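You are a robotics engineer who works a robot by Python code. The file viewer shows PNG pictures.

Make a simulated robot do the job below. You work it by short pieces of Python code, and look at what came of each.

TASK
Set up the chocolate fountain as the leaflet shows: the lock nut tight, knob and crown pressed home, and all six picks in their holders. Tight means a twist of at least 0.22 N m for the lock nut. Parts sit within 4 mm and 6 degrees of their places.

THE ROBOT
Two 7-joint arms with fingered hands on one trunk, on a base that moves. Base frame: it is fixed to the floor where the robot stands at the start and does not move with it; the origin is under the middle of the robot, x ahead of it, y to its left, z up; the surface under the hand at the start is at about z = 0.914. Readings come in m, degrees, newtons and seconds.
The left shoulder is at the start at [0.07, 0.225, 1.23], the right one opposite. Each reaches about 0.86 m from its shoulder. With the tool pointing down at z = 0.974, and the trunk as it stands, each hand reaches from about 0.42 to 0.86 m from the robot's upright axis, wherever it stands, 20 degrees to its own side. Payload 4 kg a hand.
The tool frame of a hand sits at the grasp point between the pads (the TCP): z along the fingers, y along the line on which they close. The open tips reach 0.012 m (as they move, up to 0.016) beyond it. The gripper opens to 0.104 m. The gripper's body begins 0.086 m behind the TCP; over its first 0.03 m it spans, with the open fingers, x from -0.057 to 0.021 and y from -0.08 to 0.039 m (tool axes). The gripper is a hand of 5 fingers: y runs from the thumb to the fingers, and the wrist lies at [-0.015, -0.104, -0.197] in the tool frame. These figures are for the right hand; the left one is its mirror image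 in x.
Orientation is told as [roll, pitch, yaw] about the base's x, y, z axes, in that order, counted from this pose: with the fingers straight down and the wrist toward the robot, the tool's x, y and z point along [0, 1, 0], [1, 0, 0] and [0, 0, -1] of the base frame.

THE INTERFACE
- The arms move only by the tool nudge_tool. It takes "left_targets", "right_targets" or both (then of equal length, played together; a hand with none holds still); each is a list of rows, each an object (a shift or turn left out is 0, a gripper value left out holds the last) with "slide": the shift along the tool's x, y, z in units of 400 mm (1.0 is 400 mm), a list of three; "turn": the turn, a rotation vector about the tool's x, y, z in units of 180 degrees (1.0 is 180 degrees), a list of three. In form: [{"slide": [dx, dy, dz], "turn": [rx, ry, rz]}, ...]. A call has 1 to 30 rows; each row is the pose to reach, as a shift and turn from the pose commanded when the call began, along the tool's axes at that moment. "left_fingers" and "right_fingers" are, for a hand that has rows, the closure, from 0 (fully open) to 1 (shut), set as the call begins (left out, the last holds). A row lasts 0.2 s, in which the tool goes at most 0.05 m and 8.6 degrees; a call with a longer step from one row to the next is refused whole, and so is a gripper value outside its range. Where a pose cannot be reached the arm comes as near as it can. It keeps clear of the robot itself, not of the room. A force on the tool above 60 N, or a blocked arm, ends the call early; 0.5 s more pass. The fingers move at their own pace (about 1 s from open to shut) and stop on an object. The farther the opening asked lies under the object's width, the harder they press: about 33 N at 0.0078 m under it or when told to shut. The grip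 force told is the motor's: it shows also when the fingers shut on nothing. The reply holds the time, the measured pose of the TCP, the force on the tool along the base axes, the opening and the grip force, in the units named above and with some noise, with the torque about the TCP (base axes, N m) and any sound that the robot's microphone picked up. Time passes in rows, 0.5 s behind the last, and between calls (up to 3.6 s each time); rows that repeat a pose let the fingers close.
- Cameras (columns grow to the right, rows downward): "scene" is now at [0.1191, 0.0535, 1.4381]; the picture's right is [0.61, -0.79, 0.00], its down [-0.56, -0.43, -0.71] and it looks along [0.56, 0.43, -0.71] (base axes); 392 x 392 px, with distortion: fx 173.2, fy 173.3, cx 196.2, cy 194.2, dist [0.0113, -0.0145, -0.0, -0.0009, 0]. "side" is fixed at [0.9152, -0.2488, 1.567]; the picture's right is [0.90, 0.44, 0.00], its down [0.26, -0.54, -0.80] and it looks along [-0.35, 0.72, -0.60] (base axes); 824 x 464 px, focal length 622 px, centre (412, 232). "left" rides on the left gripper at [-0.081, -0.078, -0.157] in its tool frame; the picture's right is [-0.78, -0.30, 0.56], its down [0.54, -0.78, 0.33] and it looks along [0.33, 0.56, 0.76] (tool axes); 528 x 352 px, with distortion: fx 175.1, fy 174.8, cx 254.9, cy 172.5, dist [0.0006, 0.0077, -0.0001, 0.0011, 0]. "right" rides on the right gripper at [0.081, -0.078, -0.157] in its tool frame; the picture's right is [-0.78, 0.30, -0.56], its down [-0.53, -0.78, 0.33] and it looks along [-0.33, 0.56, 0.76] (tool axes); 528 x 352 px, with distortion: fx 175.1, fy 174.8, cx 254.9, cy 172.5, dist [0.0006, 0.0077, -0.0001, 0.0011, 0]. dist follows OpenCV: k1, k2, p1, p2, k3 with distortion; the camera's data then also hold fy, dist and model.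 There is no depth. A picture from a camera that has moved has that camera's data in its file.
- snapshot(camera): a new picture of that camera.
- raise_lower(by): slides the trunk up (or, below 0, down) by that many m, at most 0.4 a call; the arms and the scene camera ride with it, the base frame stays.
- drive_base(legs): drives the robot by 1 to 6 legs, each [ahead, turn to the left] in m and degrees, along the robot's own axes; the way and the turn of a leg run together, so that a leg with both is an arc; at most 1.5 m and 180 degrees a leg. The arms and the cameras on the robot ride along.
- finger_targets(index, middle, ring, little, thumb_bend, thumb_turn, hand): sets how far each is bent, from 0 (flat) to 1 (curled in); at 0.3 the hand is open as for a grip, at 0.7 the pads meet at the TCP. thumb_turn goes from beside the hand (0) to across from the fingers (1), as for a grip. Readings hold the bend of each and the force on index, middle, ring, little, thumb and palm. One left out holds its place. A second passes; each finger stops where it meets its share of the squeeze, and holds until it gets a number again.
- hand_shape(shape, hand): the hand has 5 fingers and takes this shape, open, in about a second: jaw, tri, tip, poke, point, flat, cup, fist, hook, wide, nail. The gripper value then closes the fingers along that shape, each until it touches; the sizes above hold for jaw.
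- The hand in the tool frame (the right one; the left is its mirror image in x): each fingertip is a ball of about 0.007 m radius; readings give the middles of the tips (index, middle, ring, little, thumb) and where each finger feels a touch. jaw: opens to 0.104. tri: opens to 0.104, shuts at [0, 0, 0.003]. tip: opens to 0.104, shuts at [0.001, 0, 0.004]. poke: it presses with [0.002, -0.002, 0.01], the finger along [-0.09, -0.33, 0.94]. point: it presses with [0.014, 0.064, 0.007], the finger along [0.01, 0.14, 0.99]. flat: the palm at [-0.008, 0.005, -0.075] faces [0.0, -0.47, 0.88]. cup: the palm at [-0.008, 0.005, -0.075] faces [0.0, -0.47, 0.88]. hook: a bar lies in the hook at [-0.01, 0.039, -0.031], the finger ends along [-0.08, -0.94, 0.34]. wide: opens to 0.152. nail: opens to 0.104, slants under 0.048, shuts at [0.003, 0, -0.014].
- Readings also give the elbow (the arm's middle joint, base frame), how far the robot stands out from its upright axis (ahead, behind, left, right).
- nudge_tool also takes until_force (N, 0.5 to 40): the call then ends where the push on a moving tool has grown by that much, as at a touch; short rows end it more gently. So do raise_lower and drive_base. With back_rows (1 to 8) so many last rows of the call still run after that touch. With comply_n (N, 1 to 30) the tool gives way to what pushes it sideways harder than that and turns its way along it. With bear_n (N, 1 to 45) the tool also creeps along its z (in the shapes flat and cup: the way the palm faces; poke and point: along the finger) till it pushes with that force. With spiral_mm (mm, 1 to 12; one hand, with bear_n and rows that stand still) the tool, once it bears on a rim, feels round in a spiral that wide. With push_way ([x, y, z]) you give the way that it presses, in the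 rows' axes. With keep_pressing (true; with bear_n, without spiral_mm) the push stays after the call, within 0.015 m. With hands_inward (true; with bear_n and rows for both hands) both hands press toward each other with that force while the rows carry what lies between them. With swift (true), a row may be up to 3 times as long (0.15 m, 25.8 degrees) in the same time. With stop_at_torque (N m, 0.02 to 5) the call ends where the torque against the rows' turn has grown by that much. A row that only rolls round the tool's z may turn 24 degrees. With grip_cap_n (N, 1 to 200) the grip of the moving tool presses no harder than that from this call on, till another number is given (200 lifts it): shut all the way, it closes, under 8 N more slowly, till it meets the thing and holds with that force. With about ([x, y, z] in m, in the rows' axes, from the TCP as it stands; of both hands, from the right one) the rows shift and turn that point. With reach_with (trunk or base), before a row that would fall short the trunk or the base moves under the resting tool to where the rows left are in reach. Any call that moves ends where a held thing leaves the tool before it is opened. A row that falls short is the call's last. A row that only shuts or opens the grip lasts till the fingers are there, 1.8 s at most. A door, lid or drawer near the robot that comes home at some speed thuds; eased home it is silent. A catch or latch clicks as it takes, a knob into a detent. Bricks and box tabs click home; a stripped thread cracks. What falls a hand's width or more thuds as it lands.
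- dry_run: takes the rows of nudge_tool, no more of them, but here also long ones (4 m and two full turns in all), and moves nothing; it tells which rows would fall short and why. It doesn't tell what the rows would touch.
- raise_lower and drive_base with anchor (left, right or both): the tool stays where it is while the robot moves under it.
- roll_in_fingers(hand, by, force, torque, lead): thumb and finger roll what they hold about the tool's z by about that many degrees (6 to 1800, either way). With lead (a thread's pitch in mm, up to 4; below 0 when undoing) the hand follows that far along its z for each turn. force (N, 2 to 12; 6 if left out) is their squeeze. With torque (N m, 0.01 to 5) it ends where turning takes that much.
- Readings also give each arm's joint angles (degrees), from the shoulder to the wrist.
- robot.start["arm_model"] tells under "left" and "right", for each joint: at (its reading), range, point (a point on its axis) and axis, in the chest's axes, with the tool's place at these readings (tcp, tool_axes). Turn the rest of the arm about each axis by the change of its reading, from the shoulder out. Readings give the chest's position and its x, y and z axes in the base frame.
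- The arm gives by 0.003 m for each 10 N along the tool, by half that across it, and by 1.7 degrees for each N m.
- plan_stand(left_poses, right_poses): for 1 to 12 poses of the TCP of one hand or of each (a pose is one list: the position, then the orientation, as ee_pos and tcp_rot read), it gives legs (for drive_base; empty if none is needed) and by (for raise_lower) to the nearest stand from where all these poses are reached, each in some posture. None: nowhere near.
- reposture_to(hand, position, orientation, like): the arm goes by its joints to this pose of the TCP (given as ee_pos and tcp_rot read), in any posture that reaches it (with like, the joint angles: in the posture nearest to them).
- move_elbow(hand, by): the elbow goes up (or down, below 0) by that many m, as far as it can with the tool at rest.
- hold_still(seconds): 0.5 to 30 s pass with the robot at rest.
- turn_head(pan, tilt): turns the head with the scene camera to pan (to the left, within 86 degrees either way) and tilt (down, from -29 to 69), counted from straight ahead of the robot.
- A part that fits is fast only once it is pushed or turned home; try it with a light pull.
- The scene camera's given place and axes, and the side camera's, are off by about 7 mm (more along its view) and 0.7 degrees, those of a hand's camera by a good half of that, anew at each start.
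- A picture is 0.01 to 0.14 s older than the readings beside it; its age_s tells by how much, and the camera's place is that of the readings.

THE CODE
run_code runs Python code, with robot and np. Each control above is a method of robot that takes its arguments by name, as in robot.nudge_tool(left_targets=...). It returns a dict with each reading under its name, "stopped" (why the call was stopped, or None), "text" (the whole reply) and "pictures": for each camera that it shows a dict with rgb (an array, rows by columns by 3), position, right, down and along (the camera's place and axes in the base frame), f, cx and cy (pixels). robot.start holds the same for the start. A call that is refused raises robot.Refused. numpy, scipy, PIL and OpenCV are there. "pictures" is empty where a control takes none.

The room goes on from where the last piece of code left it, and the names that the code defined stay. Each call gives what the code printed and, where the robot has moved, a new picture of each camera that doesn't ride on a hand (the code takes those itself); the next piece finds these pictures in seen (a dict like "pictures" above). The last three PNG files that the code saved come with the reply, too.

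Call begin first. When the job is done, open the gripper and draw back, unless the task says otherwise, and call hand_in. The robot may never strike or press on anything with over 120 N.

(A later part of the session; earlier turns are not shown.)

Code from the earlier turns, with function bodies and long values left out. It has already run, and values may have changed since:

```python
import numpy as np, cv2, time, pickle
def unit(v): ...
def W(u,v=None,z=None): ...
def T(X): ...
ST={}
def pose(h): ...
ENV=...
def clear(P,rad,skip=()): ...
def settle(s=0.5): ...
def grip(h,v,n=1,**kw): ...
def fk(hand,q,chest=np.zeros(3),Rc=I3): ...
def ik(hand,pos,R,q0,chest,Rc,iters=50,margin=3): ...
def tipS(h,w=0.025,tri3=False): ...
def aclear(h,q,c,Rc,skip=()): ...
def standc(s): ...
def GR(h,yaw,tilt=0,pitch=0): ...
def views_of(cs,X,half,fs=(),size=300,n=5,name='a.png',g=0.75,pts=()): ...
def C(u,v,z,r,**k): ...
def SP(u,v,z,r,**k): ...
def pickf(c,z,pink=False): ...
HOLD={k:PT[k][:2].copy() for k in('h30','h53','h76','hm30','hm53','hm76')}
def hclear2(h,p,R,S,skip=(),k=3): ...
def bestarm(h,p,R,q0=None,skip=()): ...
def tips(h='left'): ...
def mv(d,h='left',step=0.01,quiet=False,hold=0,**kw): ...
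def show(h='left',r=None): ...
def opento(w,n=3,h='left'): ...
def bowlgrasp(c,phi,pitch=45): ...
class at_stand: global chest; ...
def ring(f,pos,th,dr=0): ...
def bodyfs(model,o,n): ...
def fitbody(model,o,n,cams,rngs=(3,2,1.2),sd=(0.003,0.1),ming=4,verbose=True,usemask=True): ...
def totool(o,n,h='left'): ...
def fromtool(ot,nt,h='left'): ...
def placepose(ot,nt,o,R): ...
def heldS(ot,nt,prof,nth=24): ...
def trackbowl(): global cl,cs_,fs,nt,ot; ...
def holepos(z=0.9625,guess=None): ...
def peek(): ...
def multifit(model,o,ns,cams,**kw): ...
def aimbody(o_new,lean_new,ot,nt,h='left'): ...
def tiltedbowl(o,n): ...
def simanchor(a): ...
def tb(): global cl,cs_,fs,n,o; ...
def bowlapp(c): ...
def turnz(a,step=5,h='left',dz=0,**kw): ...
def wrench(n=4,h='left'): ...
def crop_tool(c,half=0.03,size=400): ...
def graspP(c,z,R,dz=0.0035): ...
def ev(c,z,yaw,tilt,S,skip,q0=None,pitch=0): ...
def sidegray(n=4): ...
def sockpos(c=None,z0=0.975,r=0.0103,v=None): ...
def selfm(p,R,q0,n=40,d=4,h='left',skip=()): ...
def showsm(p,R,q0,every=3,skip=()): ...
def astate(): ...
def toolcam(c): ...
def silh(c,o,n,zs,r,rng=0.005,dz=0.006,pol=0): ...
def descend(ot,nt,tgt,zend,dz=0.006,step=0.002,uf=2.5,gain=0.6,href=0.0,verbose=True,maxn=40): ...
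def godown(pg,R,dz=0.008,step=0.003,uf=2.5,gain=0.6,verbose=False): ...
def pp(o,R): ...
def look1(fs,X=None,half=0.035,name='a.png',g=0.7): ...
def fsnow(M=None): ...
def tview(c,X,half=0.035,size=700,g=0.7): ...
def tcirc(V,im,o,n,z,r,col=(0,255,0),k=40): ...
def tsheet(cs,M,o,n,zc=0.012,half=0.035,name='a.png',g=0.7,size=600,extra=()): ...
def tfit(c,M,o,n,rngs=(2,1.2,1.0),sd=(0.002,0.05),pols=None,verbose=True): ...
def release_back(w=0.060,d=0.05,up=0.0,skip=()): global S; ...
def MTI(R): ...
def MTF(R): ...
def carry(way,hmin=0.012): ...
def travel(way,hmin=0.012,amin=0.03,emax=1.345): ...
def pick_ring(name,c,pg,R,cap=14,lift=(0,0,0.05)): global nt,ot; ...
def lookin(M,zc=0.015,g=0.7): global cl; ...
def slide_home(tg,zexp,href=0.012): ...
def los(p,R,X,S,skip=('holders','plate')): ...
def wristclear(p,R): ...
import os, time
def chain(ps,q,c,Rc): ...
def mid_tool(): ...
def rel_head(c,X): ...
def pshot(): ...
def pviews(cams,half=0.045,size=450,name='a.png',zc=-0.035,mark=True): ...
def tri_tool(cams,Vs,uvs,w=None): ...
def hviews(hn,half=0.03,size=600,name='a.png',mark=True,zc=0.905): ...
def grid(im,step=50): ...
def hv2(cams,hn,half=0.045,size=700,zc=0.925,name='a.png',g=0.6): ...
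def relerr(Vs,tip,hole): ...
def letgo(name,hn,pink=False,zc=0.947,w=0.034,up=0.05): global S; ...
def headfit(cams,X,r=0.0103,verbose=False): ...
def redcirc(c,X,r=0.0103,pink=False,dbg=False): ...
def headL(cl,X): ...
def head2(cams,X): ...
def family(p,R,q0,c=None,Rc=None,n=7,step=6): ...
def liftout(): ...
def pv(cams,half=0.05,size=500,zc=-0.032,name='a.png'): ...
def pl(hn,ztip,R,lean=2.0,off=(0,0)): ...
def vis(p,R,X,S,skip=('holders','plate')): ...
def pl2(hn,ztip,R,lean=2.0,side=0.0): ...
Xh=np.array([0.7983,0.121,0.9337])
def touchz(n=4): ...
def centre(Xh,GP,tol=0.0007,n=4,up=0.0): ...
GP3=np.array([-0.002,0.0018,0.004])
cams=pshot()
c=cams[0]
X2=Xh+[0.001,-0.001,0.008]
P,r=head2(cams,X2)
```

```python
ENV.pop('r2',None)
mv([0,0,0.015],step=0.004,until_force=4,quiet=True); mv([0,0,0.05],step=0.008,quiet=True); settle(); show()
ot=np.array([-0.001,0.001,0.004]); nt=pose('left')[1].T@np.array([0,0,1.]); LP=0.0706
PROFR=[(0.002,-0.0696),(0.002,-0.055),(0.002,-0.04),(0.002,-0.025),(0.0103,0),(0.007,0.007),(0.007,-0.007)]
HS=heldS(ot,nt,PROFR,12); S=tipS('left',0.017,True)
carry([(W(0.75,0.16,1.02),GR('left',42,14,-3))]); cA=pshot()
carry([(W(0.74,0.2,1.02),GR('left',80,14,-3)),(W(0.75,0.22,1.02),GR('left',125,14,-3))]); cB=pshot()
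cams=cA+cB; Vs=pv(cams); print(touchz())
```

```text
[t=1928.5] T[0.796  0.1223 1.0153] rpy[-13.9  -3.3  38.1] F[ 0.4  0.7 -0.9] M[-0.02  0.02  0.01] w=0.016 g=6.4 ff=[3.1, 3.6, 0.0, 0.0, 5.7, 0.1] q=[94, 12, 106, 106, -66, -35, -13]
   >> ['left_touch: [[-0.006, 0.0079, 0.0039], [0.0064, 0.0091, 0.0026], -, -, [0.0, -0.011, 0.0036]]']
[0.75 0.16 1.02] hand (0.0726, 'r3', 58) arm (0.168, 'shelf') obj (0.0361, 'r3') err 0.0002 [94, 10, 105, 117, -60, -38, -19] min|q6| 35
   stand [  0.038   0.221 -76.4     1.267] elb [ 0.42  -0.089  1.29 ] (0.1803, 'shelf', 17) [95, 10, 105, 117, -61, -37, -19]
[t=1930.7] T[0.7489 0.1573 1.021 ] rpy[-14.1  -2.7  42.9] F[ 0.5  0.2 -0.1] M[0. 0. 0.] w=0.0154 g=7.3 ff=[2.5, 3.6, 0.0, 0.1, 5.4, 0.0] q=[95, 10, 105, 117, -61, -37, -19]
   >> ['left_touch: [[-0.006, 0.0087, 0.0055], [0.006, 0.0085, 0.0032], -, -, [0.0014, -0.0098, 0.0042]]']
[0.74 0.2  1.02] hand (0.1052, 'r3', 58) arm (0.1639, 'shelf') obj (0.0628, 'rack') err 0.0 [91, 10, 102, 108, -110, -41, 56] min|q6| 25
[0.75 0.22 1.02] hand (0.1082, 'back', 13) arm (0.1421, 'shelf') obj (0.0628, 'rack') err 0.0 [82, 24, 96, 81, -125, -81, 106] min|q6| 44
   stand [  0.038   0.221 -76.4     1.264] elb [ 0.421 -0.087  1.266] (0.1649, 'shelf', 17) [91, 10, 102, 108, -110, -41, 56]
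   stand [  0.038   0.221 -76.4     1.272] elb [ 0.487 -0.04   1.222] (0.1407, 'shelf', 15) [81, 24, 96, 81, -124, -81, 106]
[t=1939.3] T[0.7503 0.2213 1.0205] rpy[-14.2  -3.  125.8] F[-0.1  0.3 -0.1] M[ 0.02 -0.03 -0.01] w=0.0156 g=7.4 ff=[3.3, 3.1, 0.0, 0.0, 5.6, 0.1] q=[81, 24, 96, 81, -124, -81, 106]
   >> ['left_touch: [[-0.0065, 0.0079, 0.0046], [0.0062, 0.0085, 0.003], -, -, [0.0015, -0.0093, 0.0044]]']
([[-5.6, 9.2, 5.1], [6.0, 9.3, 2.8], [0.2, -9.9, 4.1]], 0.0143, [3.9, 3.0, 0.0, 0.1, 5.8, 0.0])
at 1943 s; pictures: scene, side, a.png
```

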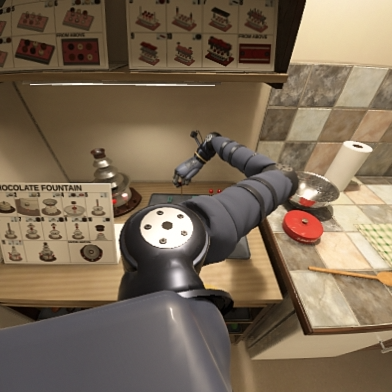

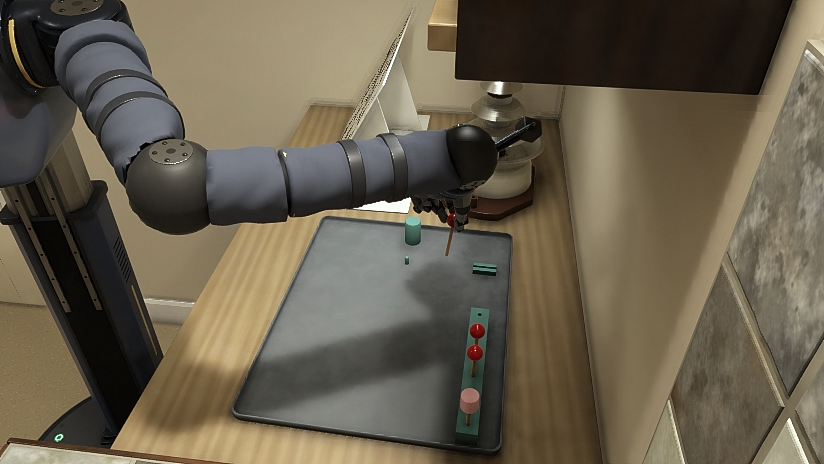

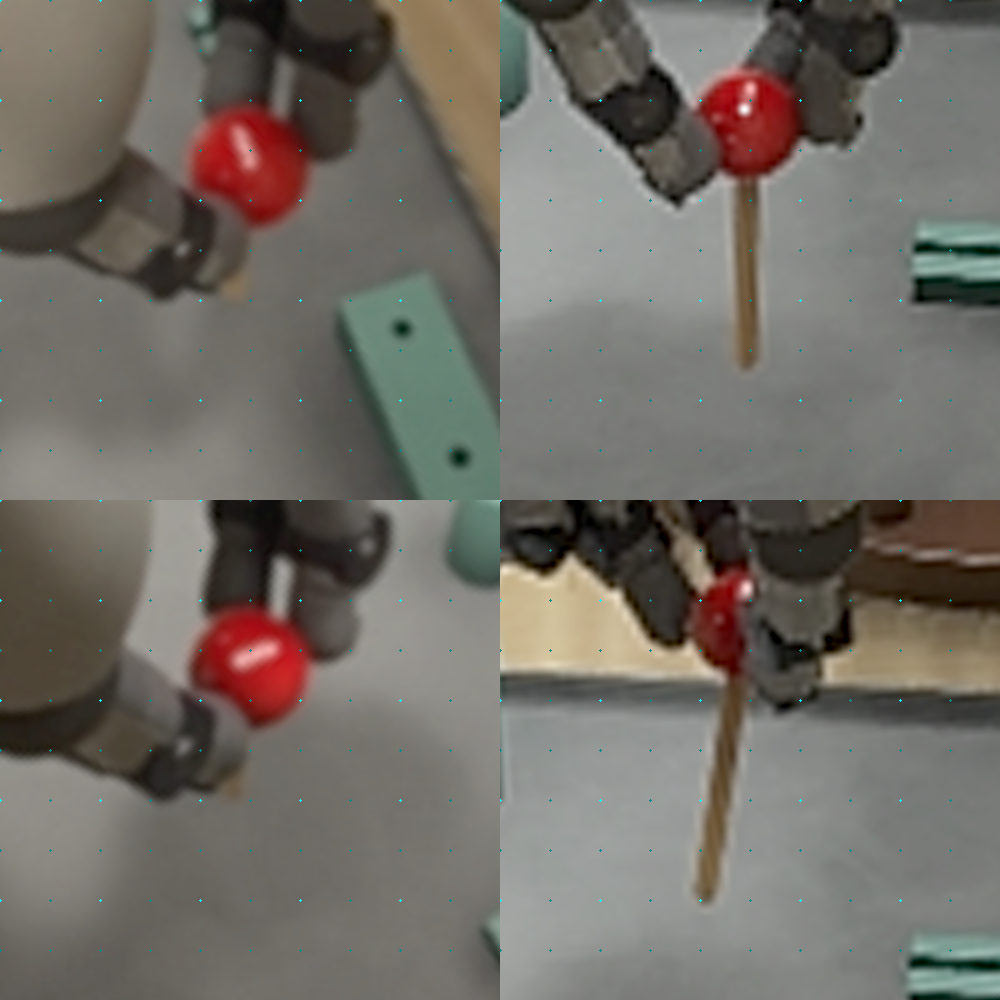

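```python
H,rh=tri_tool(cams,Vs,[(249,165),(249,123),(250,166),(247,122)]); Tp,rt=tri_tool(cams,Vs,[(234,297),(246,368),(233,297),(205,403)])
n2=unit(H-Tp); print(H,rh,Tp,rt,np.linalg.norm(H-Tp),n2,np.degrees(np.arccos(n2@nt)))
nt=n2; ot=H; LP=0.0706; HS=heldS(ot,nt,PROFR,12)
for y in (156,160,164,168):
  for ln,sd in ((2.3,1.5),(1.5,2.5)):
    Rh=GR('left',y,18,-3); w=min([hclear2('left',*pl2('h76',z,Rh,ln,sd),S,(),1)[0] for z in (0.878,0.89,0.9)])
    w2=hclear2('left',*pl2('h76',0.878,Rh,ln,sd),tipS('left',0.027,True),(),1)[0]; a=bestarm('left',*pl2('h76',0.878,Rh,ln,sd),q0=np.array([60,66,124,42,-129,-87,140.]))
    print(y,ln,sd,w,w2,vis(*pl2('h76',0.9,Rh,ln,sd),np.r_[HOLD['h76'],0.898],S),a)
```

```text
[-0.0007  0.0012  0.0041] [0.0002 0.0003 0.0003 0.0002] [0.0233 0.0024 0.0725] [0.0005 0.0005 0.0003 0.0005] 0.07246832636701386 [-0.331  -0.0173 -0.9435] 6.92140379853948
156 2.3 1.5 (6.9, 'bowl', 28) (4.1, 'q53', 26) (np.float64(2.1), 20.1) ((0.0812, 'back', 17), array([  62.,   63.,  122.,   47., -129.,  -83.,  135.]), np.float64(0.0))
156 1.5 2.5 (5.9, 'bowl', 28) (5.3, 'q53', 26) (np.float64(2.1), 19.5) ((0.076, 'back', 17), array([  61.,   64.,  123.,   44., -129.,  -85.,  135.]), np.float64(0.0))
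160 2.3 1.5 (7.5, 'q53', 26) (4.2, 'q53', 26) (np.float64(2.1), 18.5) ((0.0732, 'back', 17), array([  60.,   66.,  125.,   42., -129.,  -87.,  139.]), np.float64(0.0001))
160 1.5 2.5 (6.7, 'bowl', 28) (5.4, 'q53', 26) (np.float64(2.1), 17.9) ((0.0679, 'back', 17), array([  58.,   67.,  127.,   38., -130.,  -89.,  140.]), np.float64(0.0))
164 2.3 1.5 (7.7, 'q53', 26) (4.6, 'q53', 26) (np.float64(2.1), 17.0) ((0.0655, 'back', 17), array([  57.,   68.,  129.,   36., -129.,  -91.,  145.]), np.float64(0.0001))
164 1.5 2.5 (7.5, 'bowl', 28) (5.6, 'q53', 26) (np.float64(2.1), 16.2) ((0.0601, 'back', 17), array([  53.,   70.,  133.,   32., -130.,  -93.,  146.]), np.float64(0.0))
168 2.3 1.5 (8.1, 'q53', 26) (5.1, 'q53', 26) (np.float64(2.1), 15.4) ((0.0582, 'back', 17), array([  51.,   72.,  136.,   30., -130.,  -95.,  150.]), np.float64(0.0001))
168 1.5 2.5 (8.4, 'bowl', 28) (6.0, 'q53', 26) (np.float64(2.1), 14.5) ((0.0528, 'back', 17), array([  44.,   74.,  144.,   23., -130.,  -98.,  152.]), np.float64(0.0001))
at 1943 s; pictures: none, as the robot has not moved
```

```python
Rh=GR('left',162,18,-3); hn='h76'; tg=HOLD[hn]
carry([pp([0.77,0.36,1.01],GR('left',148,18,-3)),pl2(hn,0.93,Rh,2.0,2.0)])
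r=descend(ot,nt,tg,0.906+LP,dz=0.009,step=0.004,href=-LP,verbose=False); show()
cams=pshot(); Vs=hv2(cams,hn,0.035,700,0.915); o,n=fromtool(ot,nt); print(o-n*LP,[T(V['right']).round(2) for V in Vs])
```

```text
[0.77  0.358 1.014] hand (0.0947, 'back', 13) arm (0.1074, 'back') obj (0.0659, 'rack') err 0.0002 [76, 45, 100, 68, -121, -85, 120] min|q6| 81
[0.779 0.456 1.004] hand (0.0332, 'bowl', 28) arm (0.0667, 'back') obj (0.0175, 'bowl') err 0.0 [66, 66, 112, 44, -125, -93, 136] min|q6| 86
   stand [  0.038   0.221 -76.4     1.266] elb [0.562 0.057 1.217] (0.107, 'back', 17) [78, 46, 99, 69, -123, -85, 120]
   stand [  0.038   0.221 -76.4     1.268] elb [0.595 0.178 1.217] (0.0658, 'back', 17) [67, 67, 111, 43, -125, -94, 135]
[t=1948.6] T[0.7806 0.4572 1.0053] rpy[-21.4  -1.  162.8] F[-0.4  0.1  0.5] M[-0.03 -0.01 -0.02] w=0.0145 g=6.8 ff=[3.9, 3.2, 0.1, 0.1, 6.1, 0.0] q=[67, 67, 111, 43, -125, -94, 135]
   >> ['left_touch: [[-0.0056, 0.0091, 0.005], [0.0059, 0.0097, 0.0029], -, -, [-0.0007, -0.0099, 0.0045]]']
[t=1953.5] T[0.7778 0.4553 0.9783] rpy[-21.2  -1.  162.7] F[0.4 0.4 0. ] M[-0.05 -0.    0.01] w=0.0145 g=7.2 ff=[3.9, 3.2, 0.0, 0.0, 6.1, 0.1] q=[63, 66, 117, 43, -125, -92, 137]
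   >> ['left_touch: [[-0.0055, 0.0086, 0.0047], [0.0054, 0.0105, 0.003], -, -, [-0.0002, -0.0096, 0.0038]]']
[0.7756 0.4605 0.9042] [array([0.1 , 0.99, 0.  ]), array([1., 0., 0.])]
at 1956 s; pictures: scene, side, a.png
```

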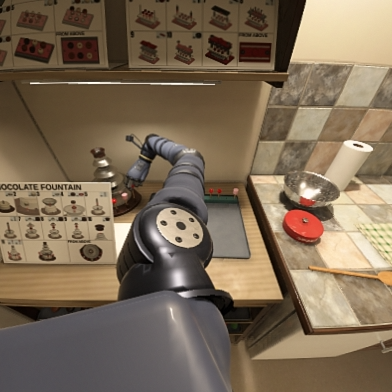

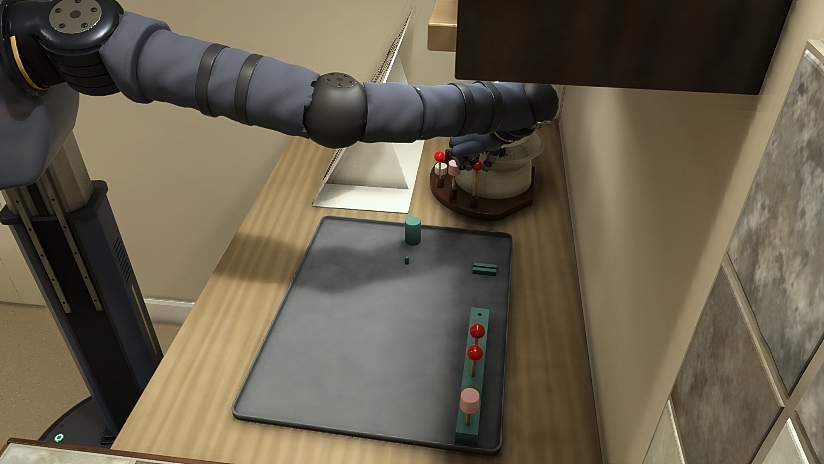

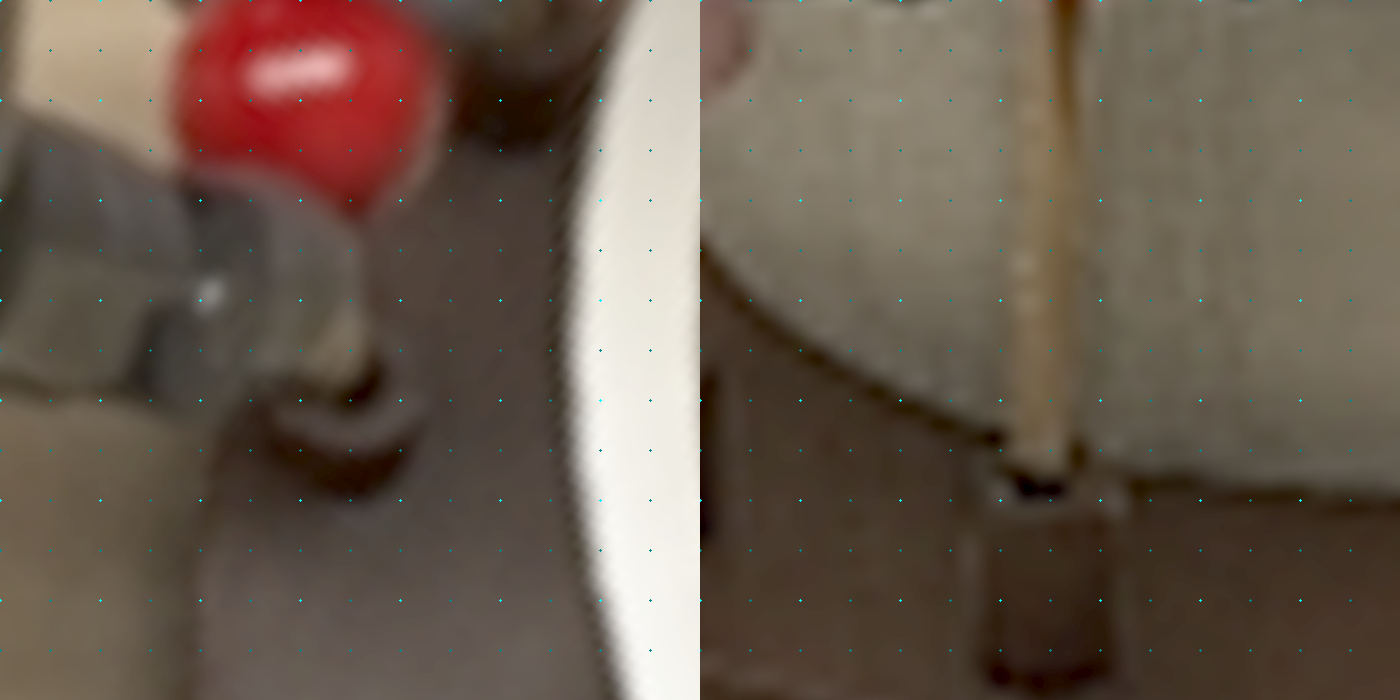

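```python
def look(hn,half=0.025,size=600,zc=0.905):
    global cams,Vs
    cams=pshot(); Vs=hv2(cams,hn,half,size,zc); c=cams[0]; o=T(c['tp']+c['tR']@ot); n=T(c['tR']@nt); print('tip',(o-n*LP).round(4),'head',o.round(4)); show()
mv([0.0007,0.001,0.0002],step=0.0007,hold=1,quiet=True); look(hn)
```

```text
tip [0.7762 0.4616 0.9067] head [0.7779 0.4587 0.9772]
[t=1958.2] T[0.7784 0.4562 0.9808] rpy[-21.2  -1.  162.7] F[ 0.7 -0.7 -0.7] M[-0.02 -0.03 -0.01] w=0.0145 g=7.4 ff=[3.9, 3.2, 0.0, 0.0, 6.1, 0.0] q=[62, 66, 117, 42, -125, -92, 137]
   >> ['left_touch: [[-0.0058, 0.0084, 0.0047], [0.0055, 0.0102, 0.0024], -, -, [0.0001, -0.0103, 0.0044]]']
at 1958 s; pictures: scene, side, a.png
```

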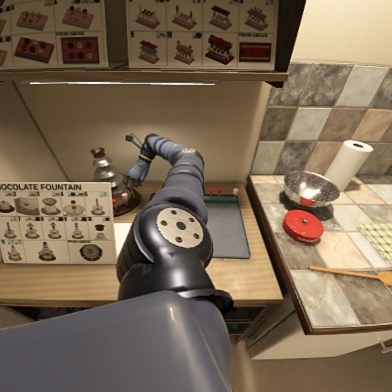

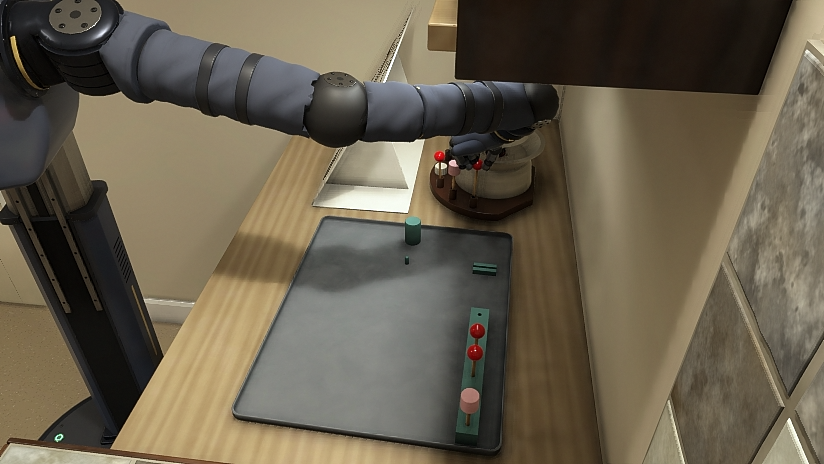

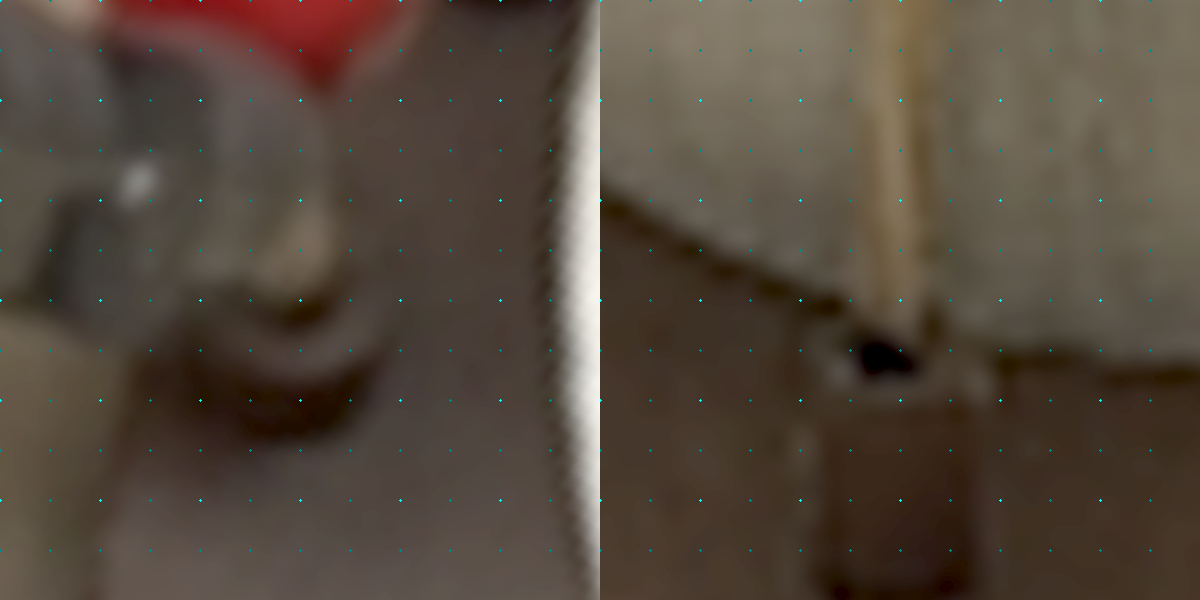

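```python
r=mv([-0.0002,-0.0002,-0.010],step=0.0006,until_force=2.2,quiet=True); look(hn,0.03,600,0.91)
```

```text
tip [0.7761 0.463  0.8951] head [0.7778 0.4601 0.9656]
[t=1963.9] T[0.7784 0.4576 0.9692] rpy[-21.2  -1.  162.7] F[ 0.1 -0.6  0.3] M[ 0.   -0.02  0.02] w=0.0145 g=7.0 ff=[3.9, 3.2, 0.0, 0.0, 6.0, 0.1] q=[60, 66, 120, 41, -125, -91, 138]
   >> ['left_touch: [[-0.0058, 0.0086, 0.0048], [0.0062, 0.0098, 0.0027], -, -, [-0.0008, -0.0105, 0.0037]]']
at 1964 s; pictures: scene, side, a.png
```

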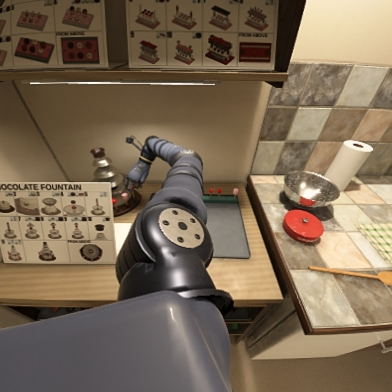

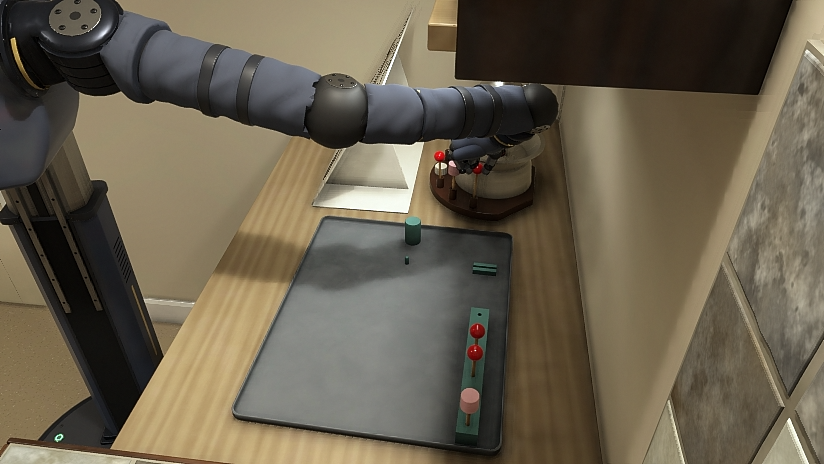

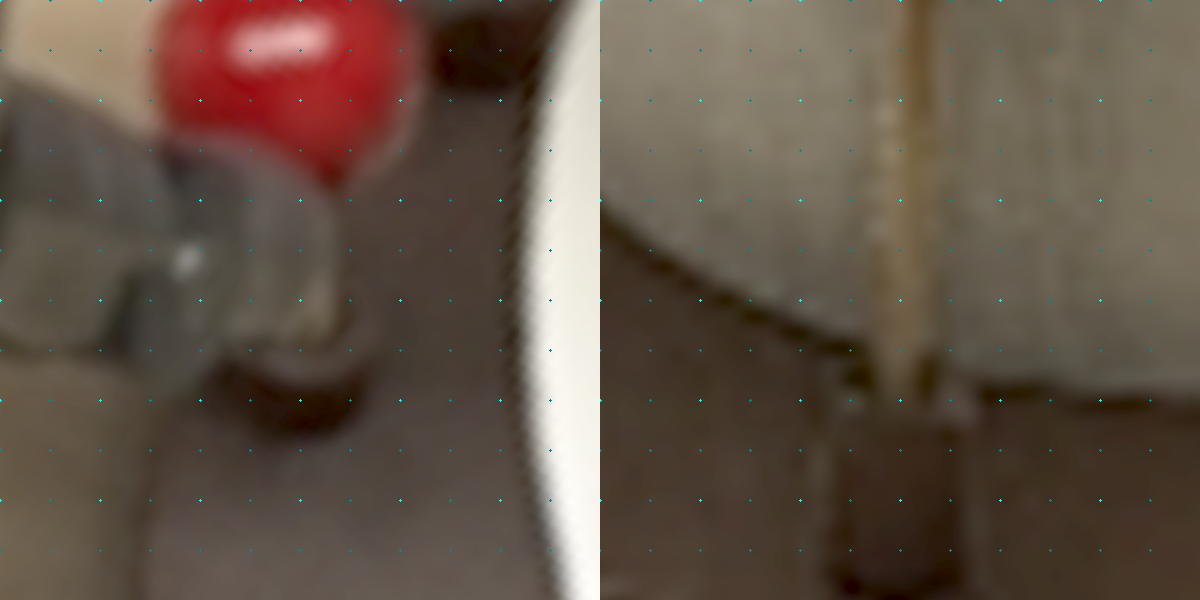

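```python
r=descend(ot,nt,np.array([0.7770,0.4608]),0.9488,dz=0.006,step=0.001,uf=2.2,href=0); print(r)
look(hn,0.045,600,0.93); print(touchz(2))
```

```text
o [0.7778 0.4601 0.9656] e [-0.8  0.7] F [ 0.   0.7 -0.3] M [-0.02  0.01 -0.01] 0.0145
  o [0.7775 0.4595 0.96  ] e [-0.5  1.3] F [0.  0.7 0.5] M [-0.03 -0.01  0.  ] 0.0145
  o [0.7762 0.4601 0.9536] e [0.8 0.7] F [ 0.9  0.1 -0.3] M [-0.01  0.01  0.02] 0.0143
  o [0.7773 0.4614 0.9492] e [-0.3 -0.6] F [ 0.5 -0.4  0.5] M [-0.02  0.01  0.  ] 0.0143
False
tip [0.7756 0.4642 0.8787] head [0.7772 0.4613 0.9492]
[t=1972.7] T[0.7778 0.4589 0.9528] rpy[-21.2  -1.  162.7] F[-0.3 -0.1  0.5] M[ 0.04 -0.    0.01] w=0.0143 g=7.1 ff=[4.0, 3.1, 0.0, 0.0, 6.1, 0.0] q=[57, 67, 126, 38, -127, -90, 141]
   >> ['left_touch: [[-0.0061, 0.0088, 0.0051], [0.0058, 0.0105, 0.0028], -, -, [-0.0003, -0.0099, 0.0044]]']
([[-5.6, 9.4, 5.1], [5.6, 9.6, 3.0], [0.4, -10.3, 4.2]], 0.0143, [4.0, 3.2, 0.1, 0.0, 6.3, 0.0])
at 1974 s; pictures: scene, side, a.png
```

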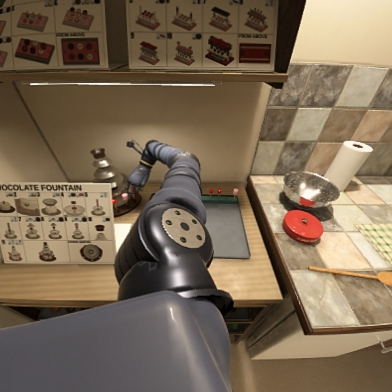

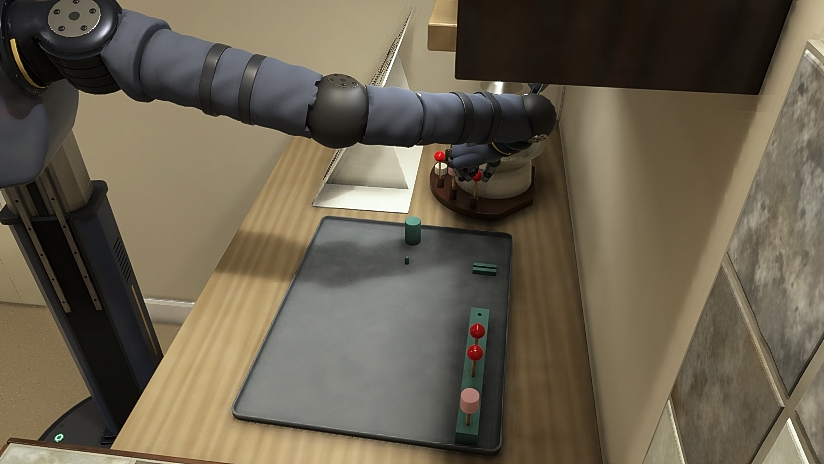

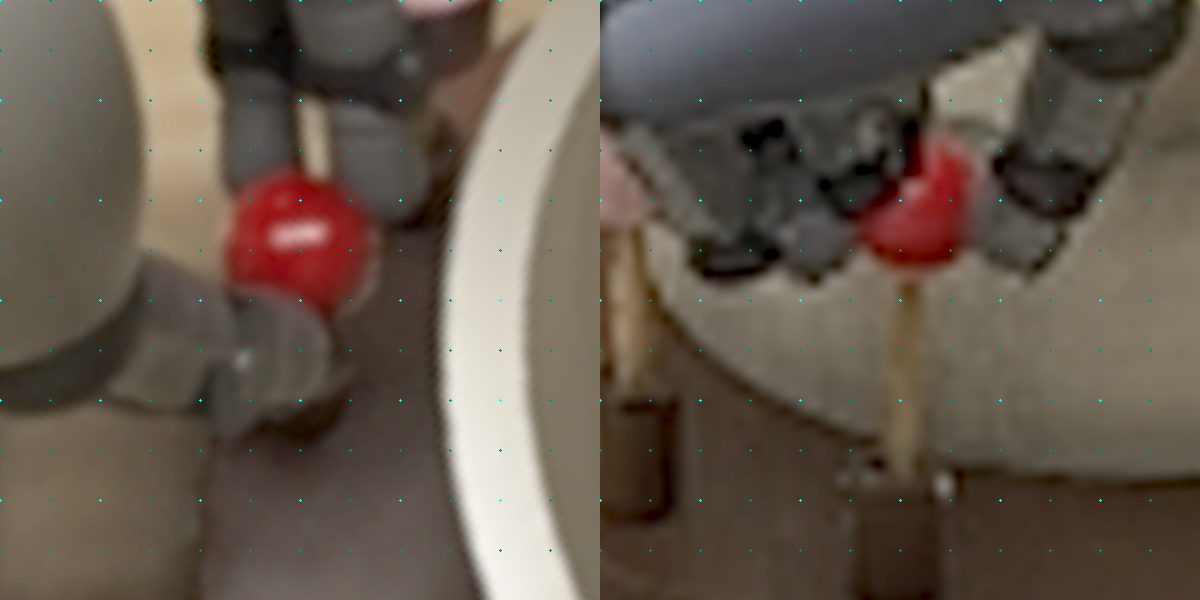

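```python
mv([-0.0017,0,-0.0008],step=0.0005,until_force=2.2,quiet=True)
for w in (0.019,0.028): opento(w,3)
settle(1); show(); S=tipS('left',0.028,True)
cams=pshot(); Xh=np.r_[HOLD[hn],0.947]; print(headL(cams[0],Xh)); hv2(cams,hn,0.045,500,0.93,'a.png')
mv([0.0005,-0.0005,0.006],step=0.002,until_force=2.5,quiet=True)
mv([0,0,0.018],step=0.003,until_force=2.5,quiet=True); mv([0,-0.006,0.03],step=0.006,until_force=3,quiet=True); settle(); show()
ENV['q76']=pickf(HOLD['h76'],0.947)
cams=pshot(); print(head2(cams,Xh))
fs=[SP(*HOLD['h76'],0.947,0.0103),C(*HOLD['h53'],0.957,0.011),C(*HOLD['h76'],0.898,0.0075),SP(*HOLD['h30'],0.947,0.0103)]
views_of(cams,np.r_[0.75,0.485,0.93],0.08,fs,600,2,'b.png')
```

```text
[t=1975.2] T[0.7783 0.4576 0.9532] rpy[-21.2  -0.9 162.7] F[0.6 0.8 0.8] M[ 0.03 -0.02  0.02] w=0.0145 g=6.6 ff=[4.1, 3.2, 0.0, 0.1, 6.6, 0.0] q=[57, 67, 125, 39, -127, -90, 140]
   >> ['left_touch: [[-0.0057, 0.0093, 0.0045], [0.0063, 0.0102, 0.0033], -, -, [0.0001, -0.0105, 0.0039]]', "stopped in row 4 (left hand): the force on the tool changed by as much as was asked; the commanded pose now lies on the row's line, as far along as the tool got"]
[t=1978.7] T[0.7784 0.4578 0.9529] rpy[-21.2  -1.  162.7] F[-0.1  0.  -0.2] M[ 0.01 -0.   -0.05] w=0.0281 g=0.0 ff=[0.0, 0.1, 0.1, 0.0, 0.1, 0.0] q=[57, 67, 125, 39, -127, -90, 140]
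(array([0.7773, 0.4587, 0.947 ]), array([0.0016, 0.0011, 0.0056]), np.float64(0.2731210525372019))
[t=1985.8] T[0.7793 0.4502 1.0079] rpy[-21.2  -1.  162.7] F[-0.7  0.  -0.6] M[ 0.01 -0.03 -0.01] w=0.0281 g=0.0 ff=[0.0, 0.0, 0.0, 0.0, 0.0, 0.1] q=[66, 65, 110, 45, -124, -94, 135]
(array([0.7773, 0.4575, 0.9482]), array([0.0008, 0.0008]))
at 1988 s; pictures: scene, side, a.png, b.png
```

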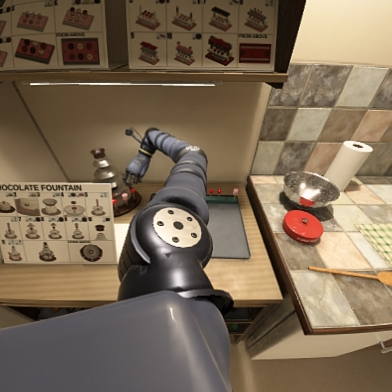

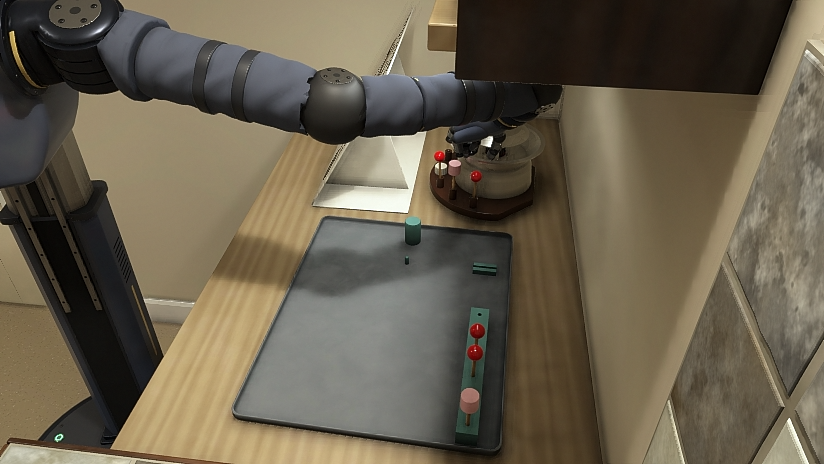

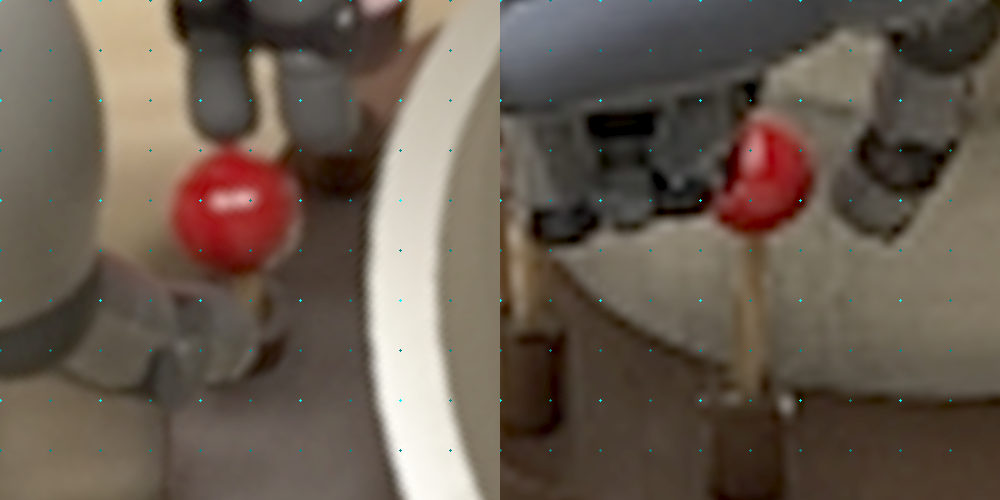

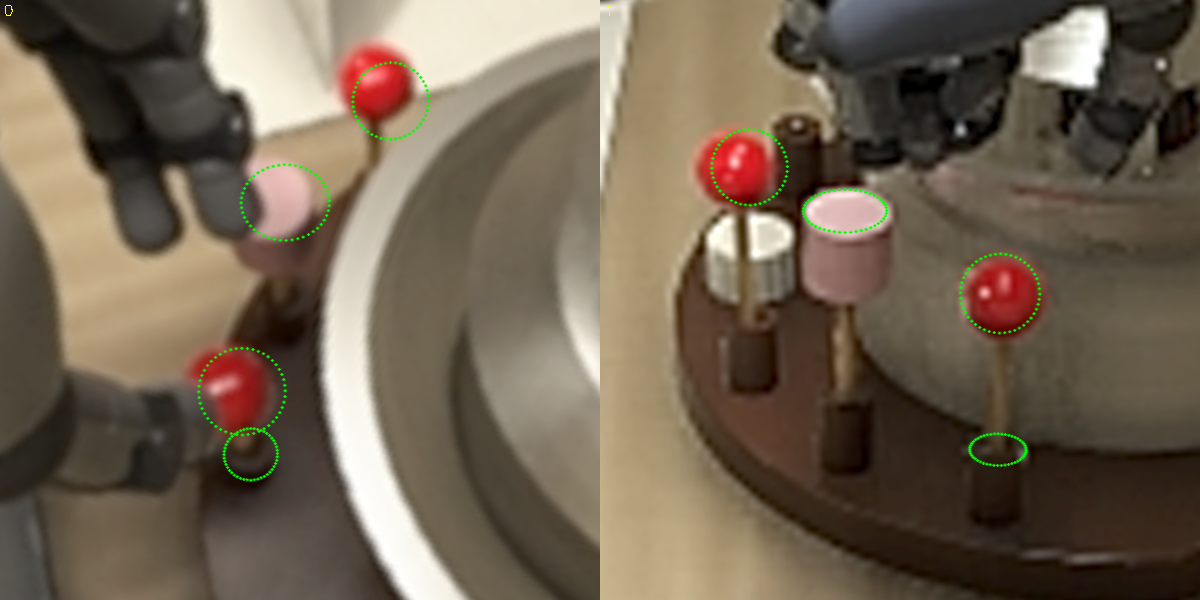

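```python
ENV['q76']=pickf([0.7773,0.458],0.947)
ot=np.array([0.0005,0.001,0.004]); LP=0.0706
def handscan(hn,tr,yaws,tilts,pitches,nb):
    global nt
    rs=[]; S1=tipS('left',0.017,tr); S2=tipS('left',0.028,tr)
    for k,v in nb.items(): ENV[k]=v
    for t in tilts:
      for pi in pitches:
        nt=GR('left',0,t,pi).T@np.array([0,0,1.])
        for y in yaws:
            Rh=GR('left',y,t,pi); P=[pl2(hn,z,Rh,2.0,0) for z in (0.878,0.89,0.9)]
            w=min([hclear2('left',*x,S1,(),1)[0] for x in P]+[hclear2('left',*P[0],S2,(),1)[0]])
            if w[0]<4: continue
            v=vis(*P[2],np.r_[HOLD[hn],0.898],S1); wr=T(P[0][0]+P[0][1]@np.array([0.015,-0.104,-0.197]))
            rs.append(((y,t,pi),w,(float(v[0]),v[1]),round(clear(wr[None],0.042)[0]*1000),P[0]))
    for k in nb: ENV.pop(k)
    return rs
NB={k:pickf(HOLD[k],0.948,k=='hm53') for k in ('hm30','hm53','hm76')}
HSC={}
for hn,y0,pit,nbs in (('hm76',8,(-10,0,10,20),[{},{'n':NB['hm53']}]),('hm53',34,(-8,0,8,14),[{'n':NB['hm76']},{'n':NB['hm30']}]),('hm30',58,(0,10,20,30,40),[{'n':NB['hm53']},{}])):
  for oi,nb in enumerate(nbs):
    for tr in (True,False):
        rs=handscan(hn,tr,range(y0-18,y0+31,6),(-5,0,5,10,15),pit,nb); rs=[r for r in rs if r[2][0]>1.5 and r[2][1]>0 and r[3]>20]; HSC[hn,oi,tr]=rs
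        rs.sort(key=lambda r:-min(r[1][0],r[3]/4)); print(hn,'order',oi,'tri',tr,len(rs))
        for r in rs[:3]: print('    ',r[:4])
```

```text
hm76 order 0 tri True 51
     ((32, 15, 20), (11.3, 'bowl', 58), (7.4, 12.0), 78)
     ((26, 10, 10), (10.9, 'bowl', 28), (8.0, 5.6), 58)
     ((32, 10, 20), (10.8, 'bowl', 58), (11.0, 8.0), 89)
hm76 order 0 tri False 80
     ((14, 10, 20), (15.1, 'bowl', 28), (11.0, 8.6), 100)
     ((14, 10, 10), (15.0, 'bowl', 57), (8.0, 8.1), 62)
     ((14, 5, 10), (14.7, 'bowl', 57), (12.4, 3.5), 68)
hm76 order 1 tri True 47
     ((32, 10, 20), (10.0, 'n', 58), (11.0, 8.0), 89)
     ((26, 10, 20), (9.9, 'bowl', 28), (11.0, 8.0), 92)
     ((32, 15, 20), (9.9, 'n', 58), (7.4, 12.0), 78)
hm76 order 1 tri False 76
     ((8, 15, 20), (12.3, 'n', 57), (7.4, 13.6), 93)
     ((2, 10, 20), (12.2, 'bowl', 28), (11.0, 9.9), 108)
     ((8, 10, 20), (12.0, 'n', 57), (11.0, 9.2), 105)
hm53 order 0 tri True 4
     ((58, 10, 14), (6.9, 'n', 26), (8.7, 5.5), 28)
     ((64, 10, 14), (6.6, 'bowl', 57), (8.7, 5.2), 29)
     ((52, 10, 14), (4.6, 'n', 26), (8.7, 6.1), 26)
hm53 order 0 tri False 14
     ((58, 10, 14), (9.0, 'bowl', 56), (8.7, 5.5), 28)
     ((64, 10, 14), (6.6, 'bowl', 56), (8.7, 5.2), 29)
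     ((46, 10, 14), (8.7, 'n', 26), (8.7, 6.8), 26)
hm53 order 1 tri True 14
     ((40, 5, 14), (7.2, 'bowl', 28), (13.0, 3.1), 38)
     ((58, 10, 14), (9.0, 'bowl', 57), (8.7, 5.5), 28)
     ((64, 10, 14), (6.6, 'bowl', 57), (8.7, 5.2), 29)
hm53 order 1 tri False 26
     ((28, 0, 14), (10.7, 'bowl', 25), (17.2, 1.0), 46)
     ((34, -5, 8), (9.9, 'n', 56), (20.9, 0.1), 38)
     ((28, 5, 14), (12.2, 'bowl', 25), (13.0, 5.4), 38)
hm30 order 0 tri True 2
     ((88, 5, 20), (5.3, 'n', 26), (12.9, 4.2), 34)
     ((88, 5, 30), (4.4, 'n', 25), (4.5, 8.7), 36)
hm30 order 0 tri False 15
     ((88, 5, 40), (8.5, 'bowl', 57), (7.7, 13.5), 34)
     ((88, 5, 30), (7.5, 'bowl', 57), (10.8, 8.7), 36)
     ((88, 0, 40), (7.3, 'bowl', 57), (12.4, 10.2), 51)
hm30 order 1 tri True 29
     ((76, 0, 30), (10.2, 'bowl', 28), (7.6, 2.1), 55)
     ((76, 0, 40), (9.6, 'bowl', 28), (3.8, 5.6), 60)
     ((76, 5, 30), (9.7, 'bowl', 28), (4.5, 6.4), 38)
hm30 order 1 tri False 53
     ((64, 0, 40), (13.6, 'bowl', 56), (12.4, 1.6), 70)
     ((58, 5, 40), (13.6, 'bowl', 28), (7.7, 4.4), 59)
     ((64, 5, 40), (14.7, 'bowl', 28), (7.7, 5.9), 53)
at 1988 s; pictures: none, as the robot has not moved
```

```python
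def nullsweep(p,R,q0,c,Rc,n=6,step=9):
    out=[]; q1,e=ik('left',p,R,q0,c,Rc,iters=60)
    if e>0.001: return out
    for sg in (1,-1):
        q=q1.copy(); prev=None
        for i in range(n):
            pt,Rt,pts,axs=fk('left',q,c,Rc); d=pt-pts; J=np.vstack([np.cross(axs,d).T,0.3*axs.T]); nv=np.linalg.svd(J)[2][-1]
            nv=nv*np.sign(nv[0])*sg if prev is None else nv*np.sign(nv@prev)
            prev=nv
            if (i or sg==1) and q[0]<160 and q[2]<141 and q[5]<-12 and -157<q[4] and q[3]>18: out.append((aclear('left',q,c,Rc),q.round().astype(int).tolist(),T(pts[3]).round(3).tolist()))
            q,e=ik('left',p,R,q+nv*step*1.5,c,Rc,iters=30)
            if e>0.001: break
    return sorted(out,key=lambda o:-o[0][0])
t0=time.time(); AR={}
stands=[(0.038,0.221,-76,1.265),(0.038,0.221,-56,1.265),(0.038,0.221,-36,1.265),(0.038,0.221,-56,1.34),(0.038,0.221,-36,1.34),(0.038,0.221,-56,1.42),(0.015,0.32,-76,1.265),(0.015,0.32,-76,1.34),(0.015,0.32,-56,1.34),(0.0,0.42,-76,1.3),(0.0,0.42,-76,1.38)]
for hn in ('hm30','hm53','hm76'):
    cl_=sorted(HSC[hn,1,True],key=lambda r:-min(r[1][0],r[3]/5))[:14]
    print(hn)
    for s in stands:
        c,Rc=standc(s); best=[]
        for r in cl_:
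            o=nullsweep(*r[4],np.array([125,72,95,52,-112,-48,-30.]),c,Rc,n=4)
            if o: best.append((min(o[0][0][0]*1000,r[1][0]*6),r[0],r[1][0],o[0]))
        best.sort(key=lambda b:-b[0]); AR[hn,s]=best
        print('  ',s,best[0][1:] if best else None)
print(time.time()-t0)
```

```text
hm30
   (0.038, 0.221, -76, 1.265) ((88, 0, 30), 6.6, ((0.0376, 'leaflet', 12), [103, 104, 94, 41, -102, -71, 21], [0.557, 0.376, 1.242]))
   (0.038, 0.221, -56, 1.265) ((76, -5, 40), 9.3, ((0.0609, 'leaflet', 14), [147, 81, 88, 41, -142, -69, 23], [0.545, 0.459, 1.292]))
   (0.038, 0.221, -36, 1.265) ((76, -5, 40), 9.3, ((0.0631, 'leaflet', 14), [113, 57, 135, 49, -152, -63, 32], [0.523, 0.497, 1.319]))
   (0.038, 0.221, -56, 1.34) ((76, -5, 40), 9.3, ((0.0616, 'leaflet', 14), [156, 93, 92, 30, -156, -65, 29], [0.528, 0.484, 1.308]))
   (0.038, 0.221, -36, 1.34) ((76, -5, 40), 9.3, ((0.0619, 'leaflet', 14), [85, 54, 137, 40, -125, -66, 26], [0.534, 0.478, 1.308]))
   (0.038, 0.221, -56, 1.42) ((70, 5, 30), 8.0, ((0.0397, 'leaflet', 17), [148, 94, 108, 44, -152, -36, 15], [0.526, 0.486, 1.382]))
   (0.015, 0.32, -76, 1.265) ((76, 0, 30), 10.2, ((0.0519, 'leaflet', 15), [157, 84, 53, 62, -109, -61, 8], [0.569, 0.389, 1.289]))
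   (0.015, 0.32, -76, 1.34) ((76, -5, 40), 9.3, ((0.0603, 'leaflet', 14), [105, 106, 128, 31, -138, -67, 27], [0.53, 0.477, 1.301]))
   (0.015, 0.32, -56, 1.34) ((76, 0, 40), 9.6, ((0.0591, 'leaflet', 16), [119, 74, 125, 58, -137, -50, 21], [0.548, 0.507, 1.367]))
   (0.0, 0.42, -76, 1.3) ((76, 0, 40), 9.6, ((0.058, 'leaflet', 16), [154, 80, 73, 65, -121, -58, 15], [0.556, 0.474, 1.34]))
   (0.0, 0.42, -76, 1.38) ((76, 0, 40), 9.6, ((0.0592, 'leaflet', 16), [100, 90, 134, 55, -124, -52, 19], [0.552, 0.499, 1.364]))
hm53
   (0.038, 0.221, -76, 1.265) ((34, -5, 8), 5.7, ((0.0304, 'leaflet', 14), [110, 98, 88, 51, -79, -51, -48], [0.571, 0.348, 1.243]))
   (0.038, 0.221, -56, 1.265) ((40, 5, 14), 7.2, ((0.038, 'leaflet', 17), [132, 73, 94, 62, -102, -44, -41], [0.562, 0.42, 1.317]))
   (0.038, 0.221, -36, 1.265) ((40, 5, 14), 7.2, ((0.038, 'leaflet', 17), [118, 49, 126, 68, -116, -33, -32], [0.529, 0.465, 1.35]))
   (0.038, 0.221, -56, 1.34) ((40, 5, 14), 7.2, ((0.038, 'leaflet', 17), [128, 82, 110, 54, -110, -34, -40], [0.551, 0.452, 1.351]))
   (0.038, 0.221, -36, 1.34) ((40, 5, 14), 7.2, ((0.038, 'leaflet', 17), [103, 54, 139, 61, -111, -29, -35], [0.535, 0.477, 1.367]))
   (0.038, 0.221, -56, 1.42) ((40, 5, 14), 7.2, ((0.038, 'leaflet', 17), [132, 98, 133, 39, -151, -25, -21], [0.512, 0.5, 1.369]))
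   (0.015, 0.32, -76, 1.265) ((40, 5, 14), 7.2, ((0.0363, 'leaflet', 16), [159, 86, 48, 62, -85, -54, -40], [0.568, 0.397, 1.276]))
   (0.015, 0.32, -76, 1.34) ((40, 5, 14), 7.2, ((0.038, 'leaflet', 17), [135, 94, 79, 55, -86, -46, -41], [0.56, 0.418, 1.312]))
   (0.015, 0.32, -56, 1.34) ((40, 5, 14), 7.2, ((0.038, 'leaflet', 17), [129, 70, 119, 70, -109, -23, -41], [0.548, 0.498, 1.392]))
   (0.0, 0.42, -76, 1.3) ((40, 5, 14), 7.2, ((0.038, 'leaflet', 17), [136, 75, 88, 75, -90, -38, -43], [0.56, 0.442, 1.347]))
   (0.0, 0.42, -76, 1.38) ((40, 5, 14), 7.2, ((0.038, 'leaflet', 17), [134, 85, 101, 66, -92, -28, -45], [0.558, 0.479, 1.383]))
hm76
   (0.038, 0.221, -76, 1.265) None
   (0.038, 0.221, -56, 1.265) ((14, 5, 10), 7.1, ((0.0434, 'leaflet', 13), [155, 87, 75, 32, -109, -54, -52], [0.534, 0.479, 1.264]))
   (0.038, 0.221, -36, 1.265) ((38, 10, 20), 8.8, ((0.0504, 'leaflet', 12), [98, 63, 141, 31, -129, -53, -12], [0.516, 0.521, 1.27]))
   (0.038, 0.221, -56, 1.34) None
   (0.038, 0.221, -36, 1.34) ((14, 5, 10), 7.1, ((0.0456, 'leaflet', 13), [75, 57, 137, 32, -88, -50, -50], [0.522, 0.498, 1.283]))
   (0.038, 0.221, -56, 1.42) None
   (0.015, 0.32, -76, 1.265) ((14, 5, 10), 7.1, ((0.0298, 'leaflet', 11), [110, 102, 90, 34, -79, -62, -52], [0.539, 0.464, 1.235]))
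   (0.015, 0.32, -76, 1.34) None
   (0.015, 0.32, -56, 1.34) ((38, 15, 20), 9.8, ((0.0575, 'leaflet', 14), [121, 88, 139, 38, -142, -41, -17], [0.518, 0.567, 1.326]))
   (0.0, 0.42, -76, 1.3) ((32, 10, 20), 10.0, ((0.062, 'leaflet', 12), [103, 91, 113, 44, -98, -55, -29], [0.55, 0.506, 1.287]))
   (0.0, 0.42, -76, 1.38) ((32, 10, 20), 10.0, ((0.0669, 'leaflet', 14), [117, 105, 135, 28, -138, -43, -17], [0.52, 0.563, 1.322]))
8.04993200302124
at 1988 s; pictures: none, as the robot has not moved
```

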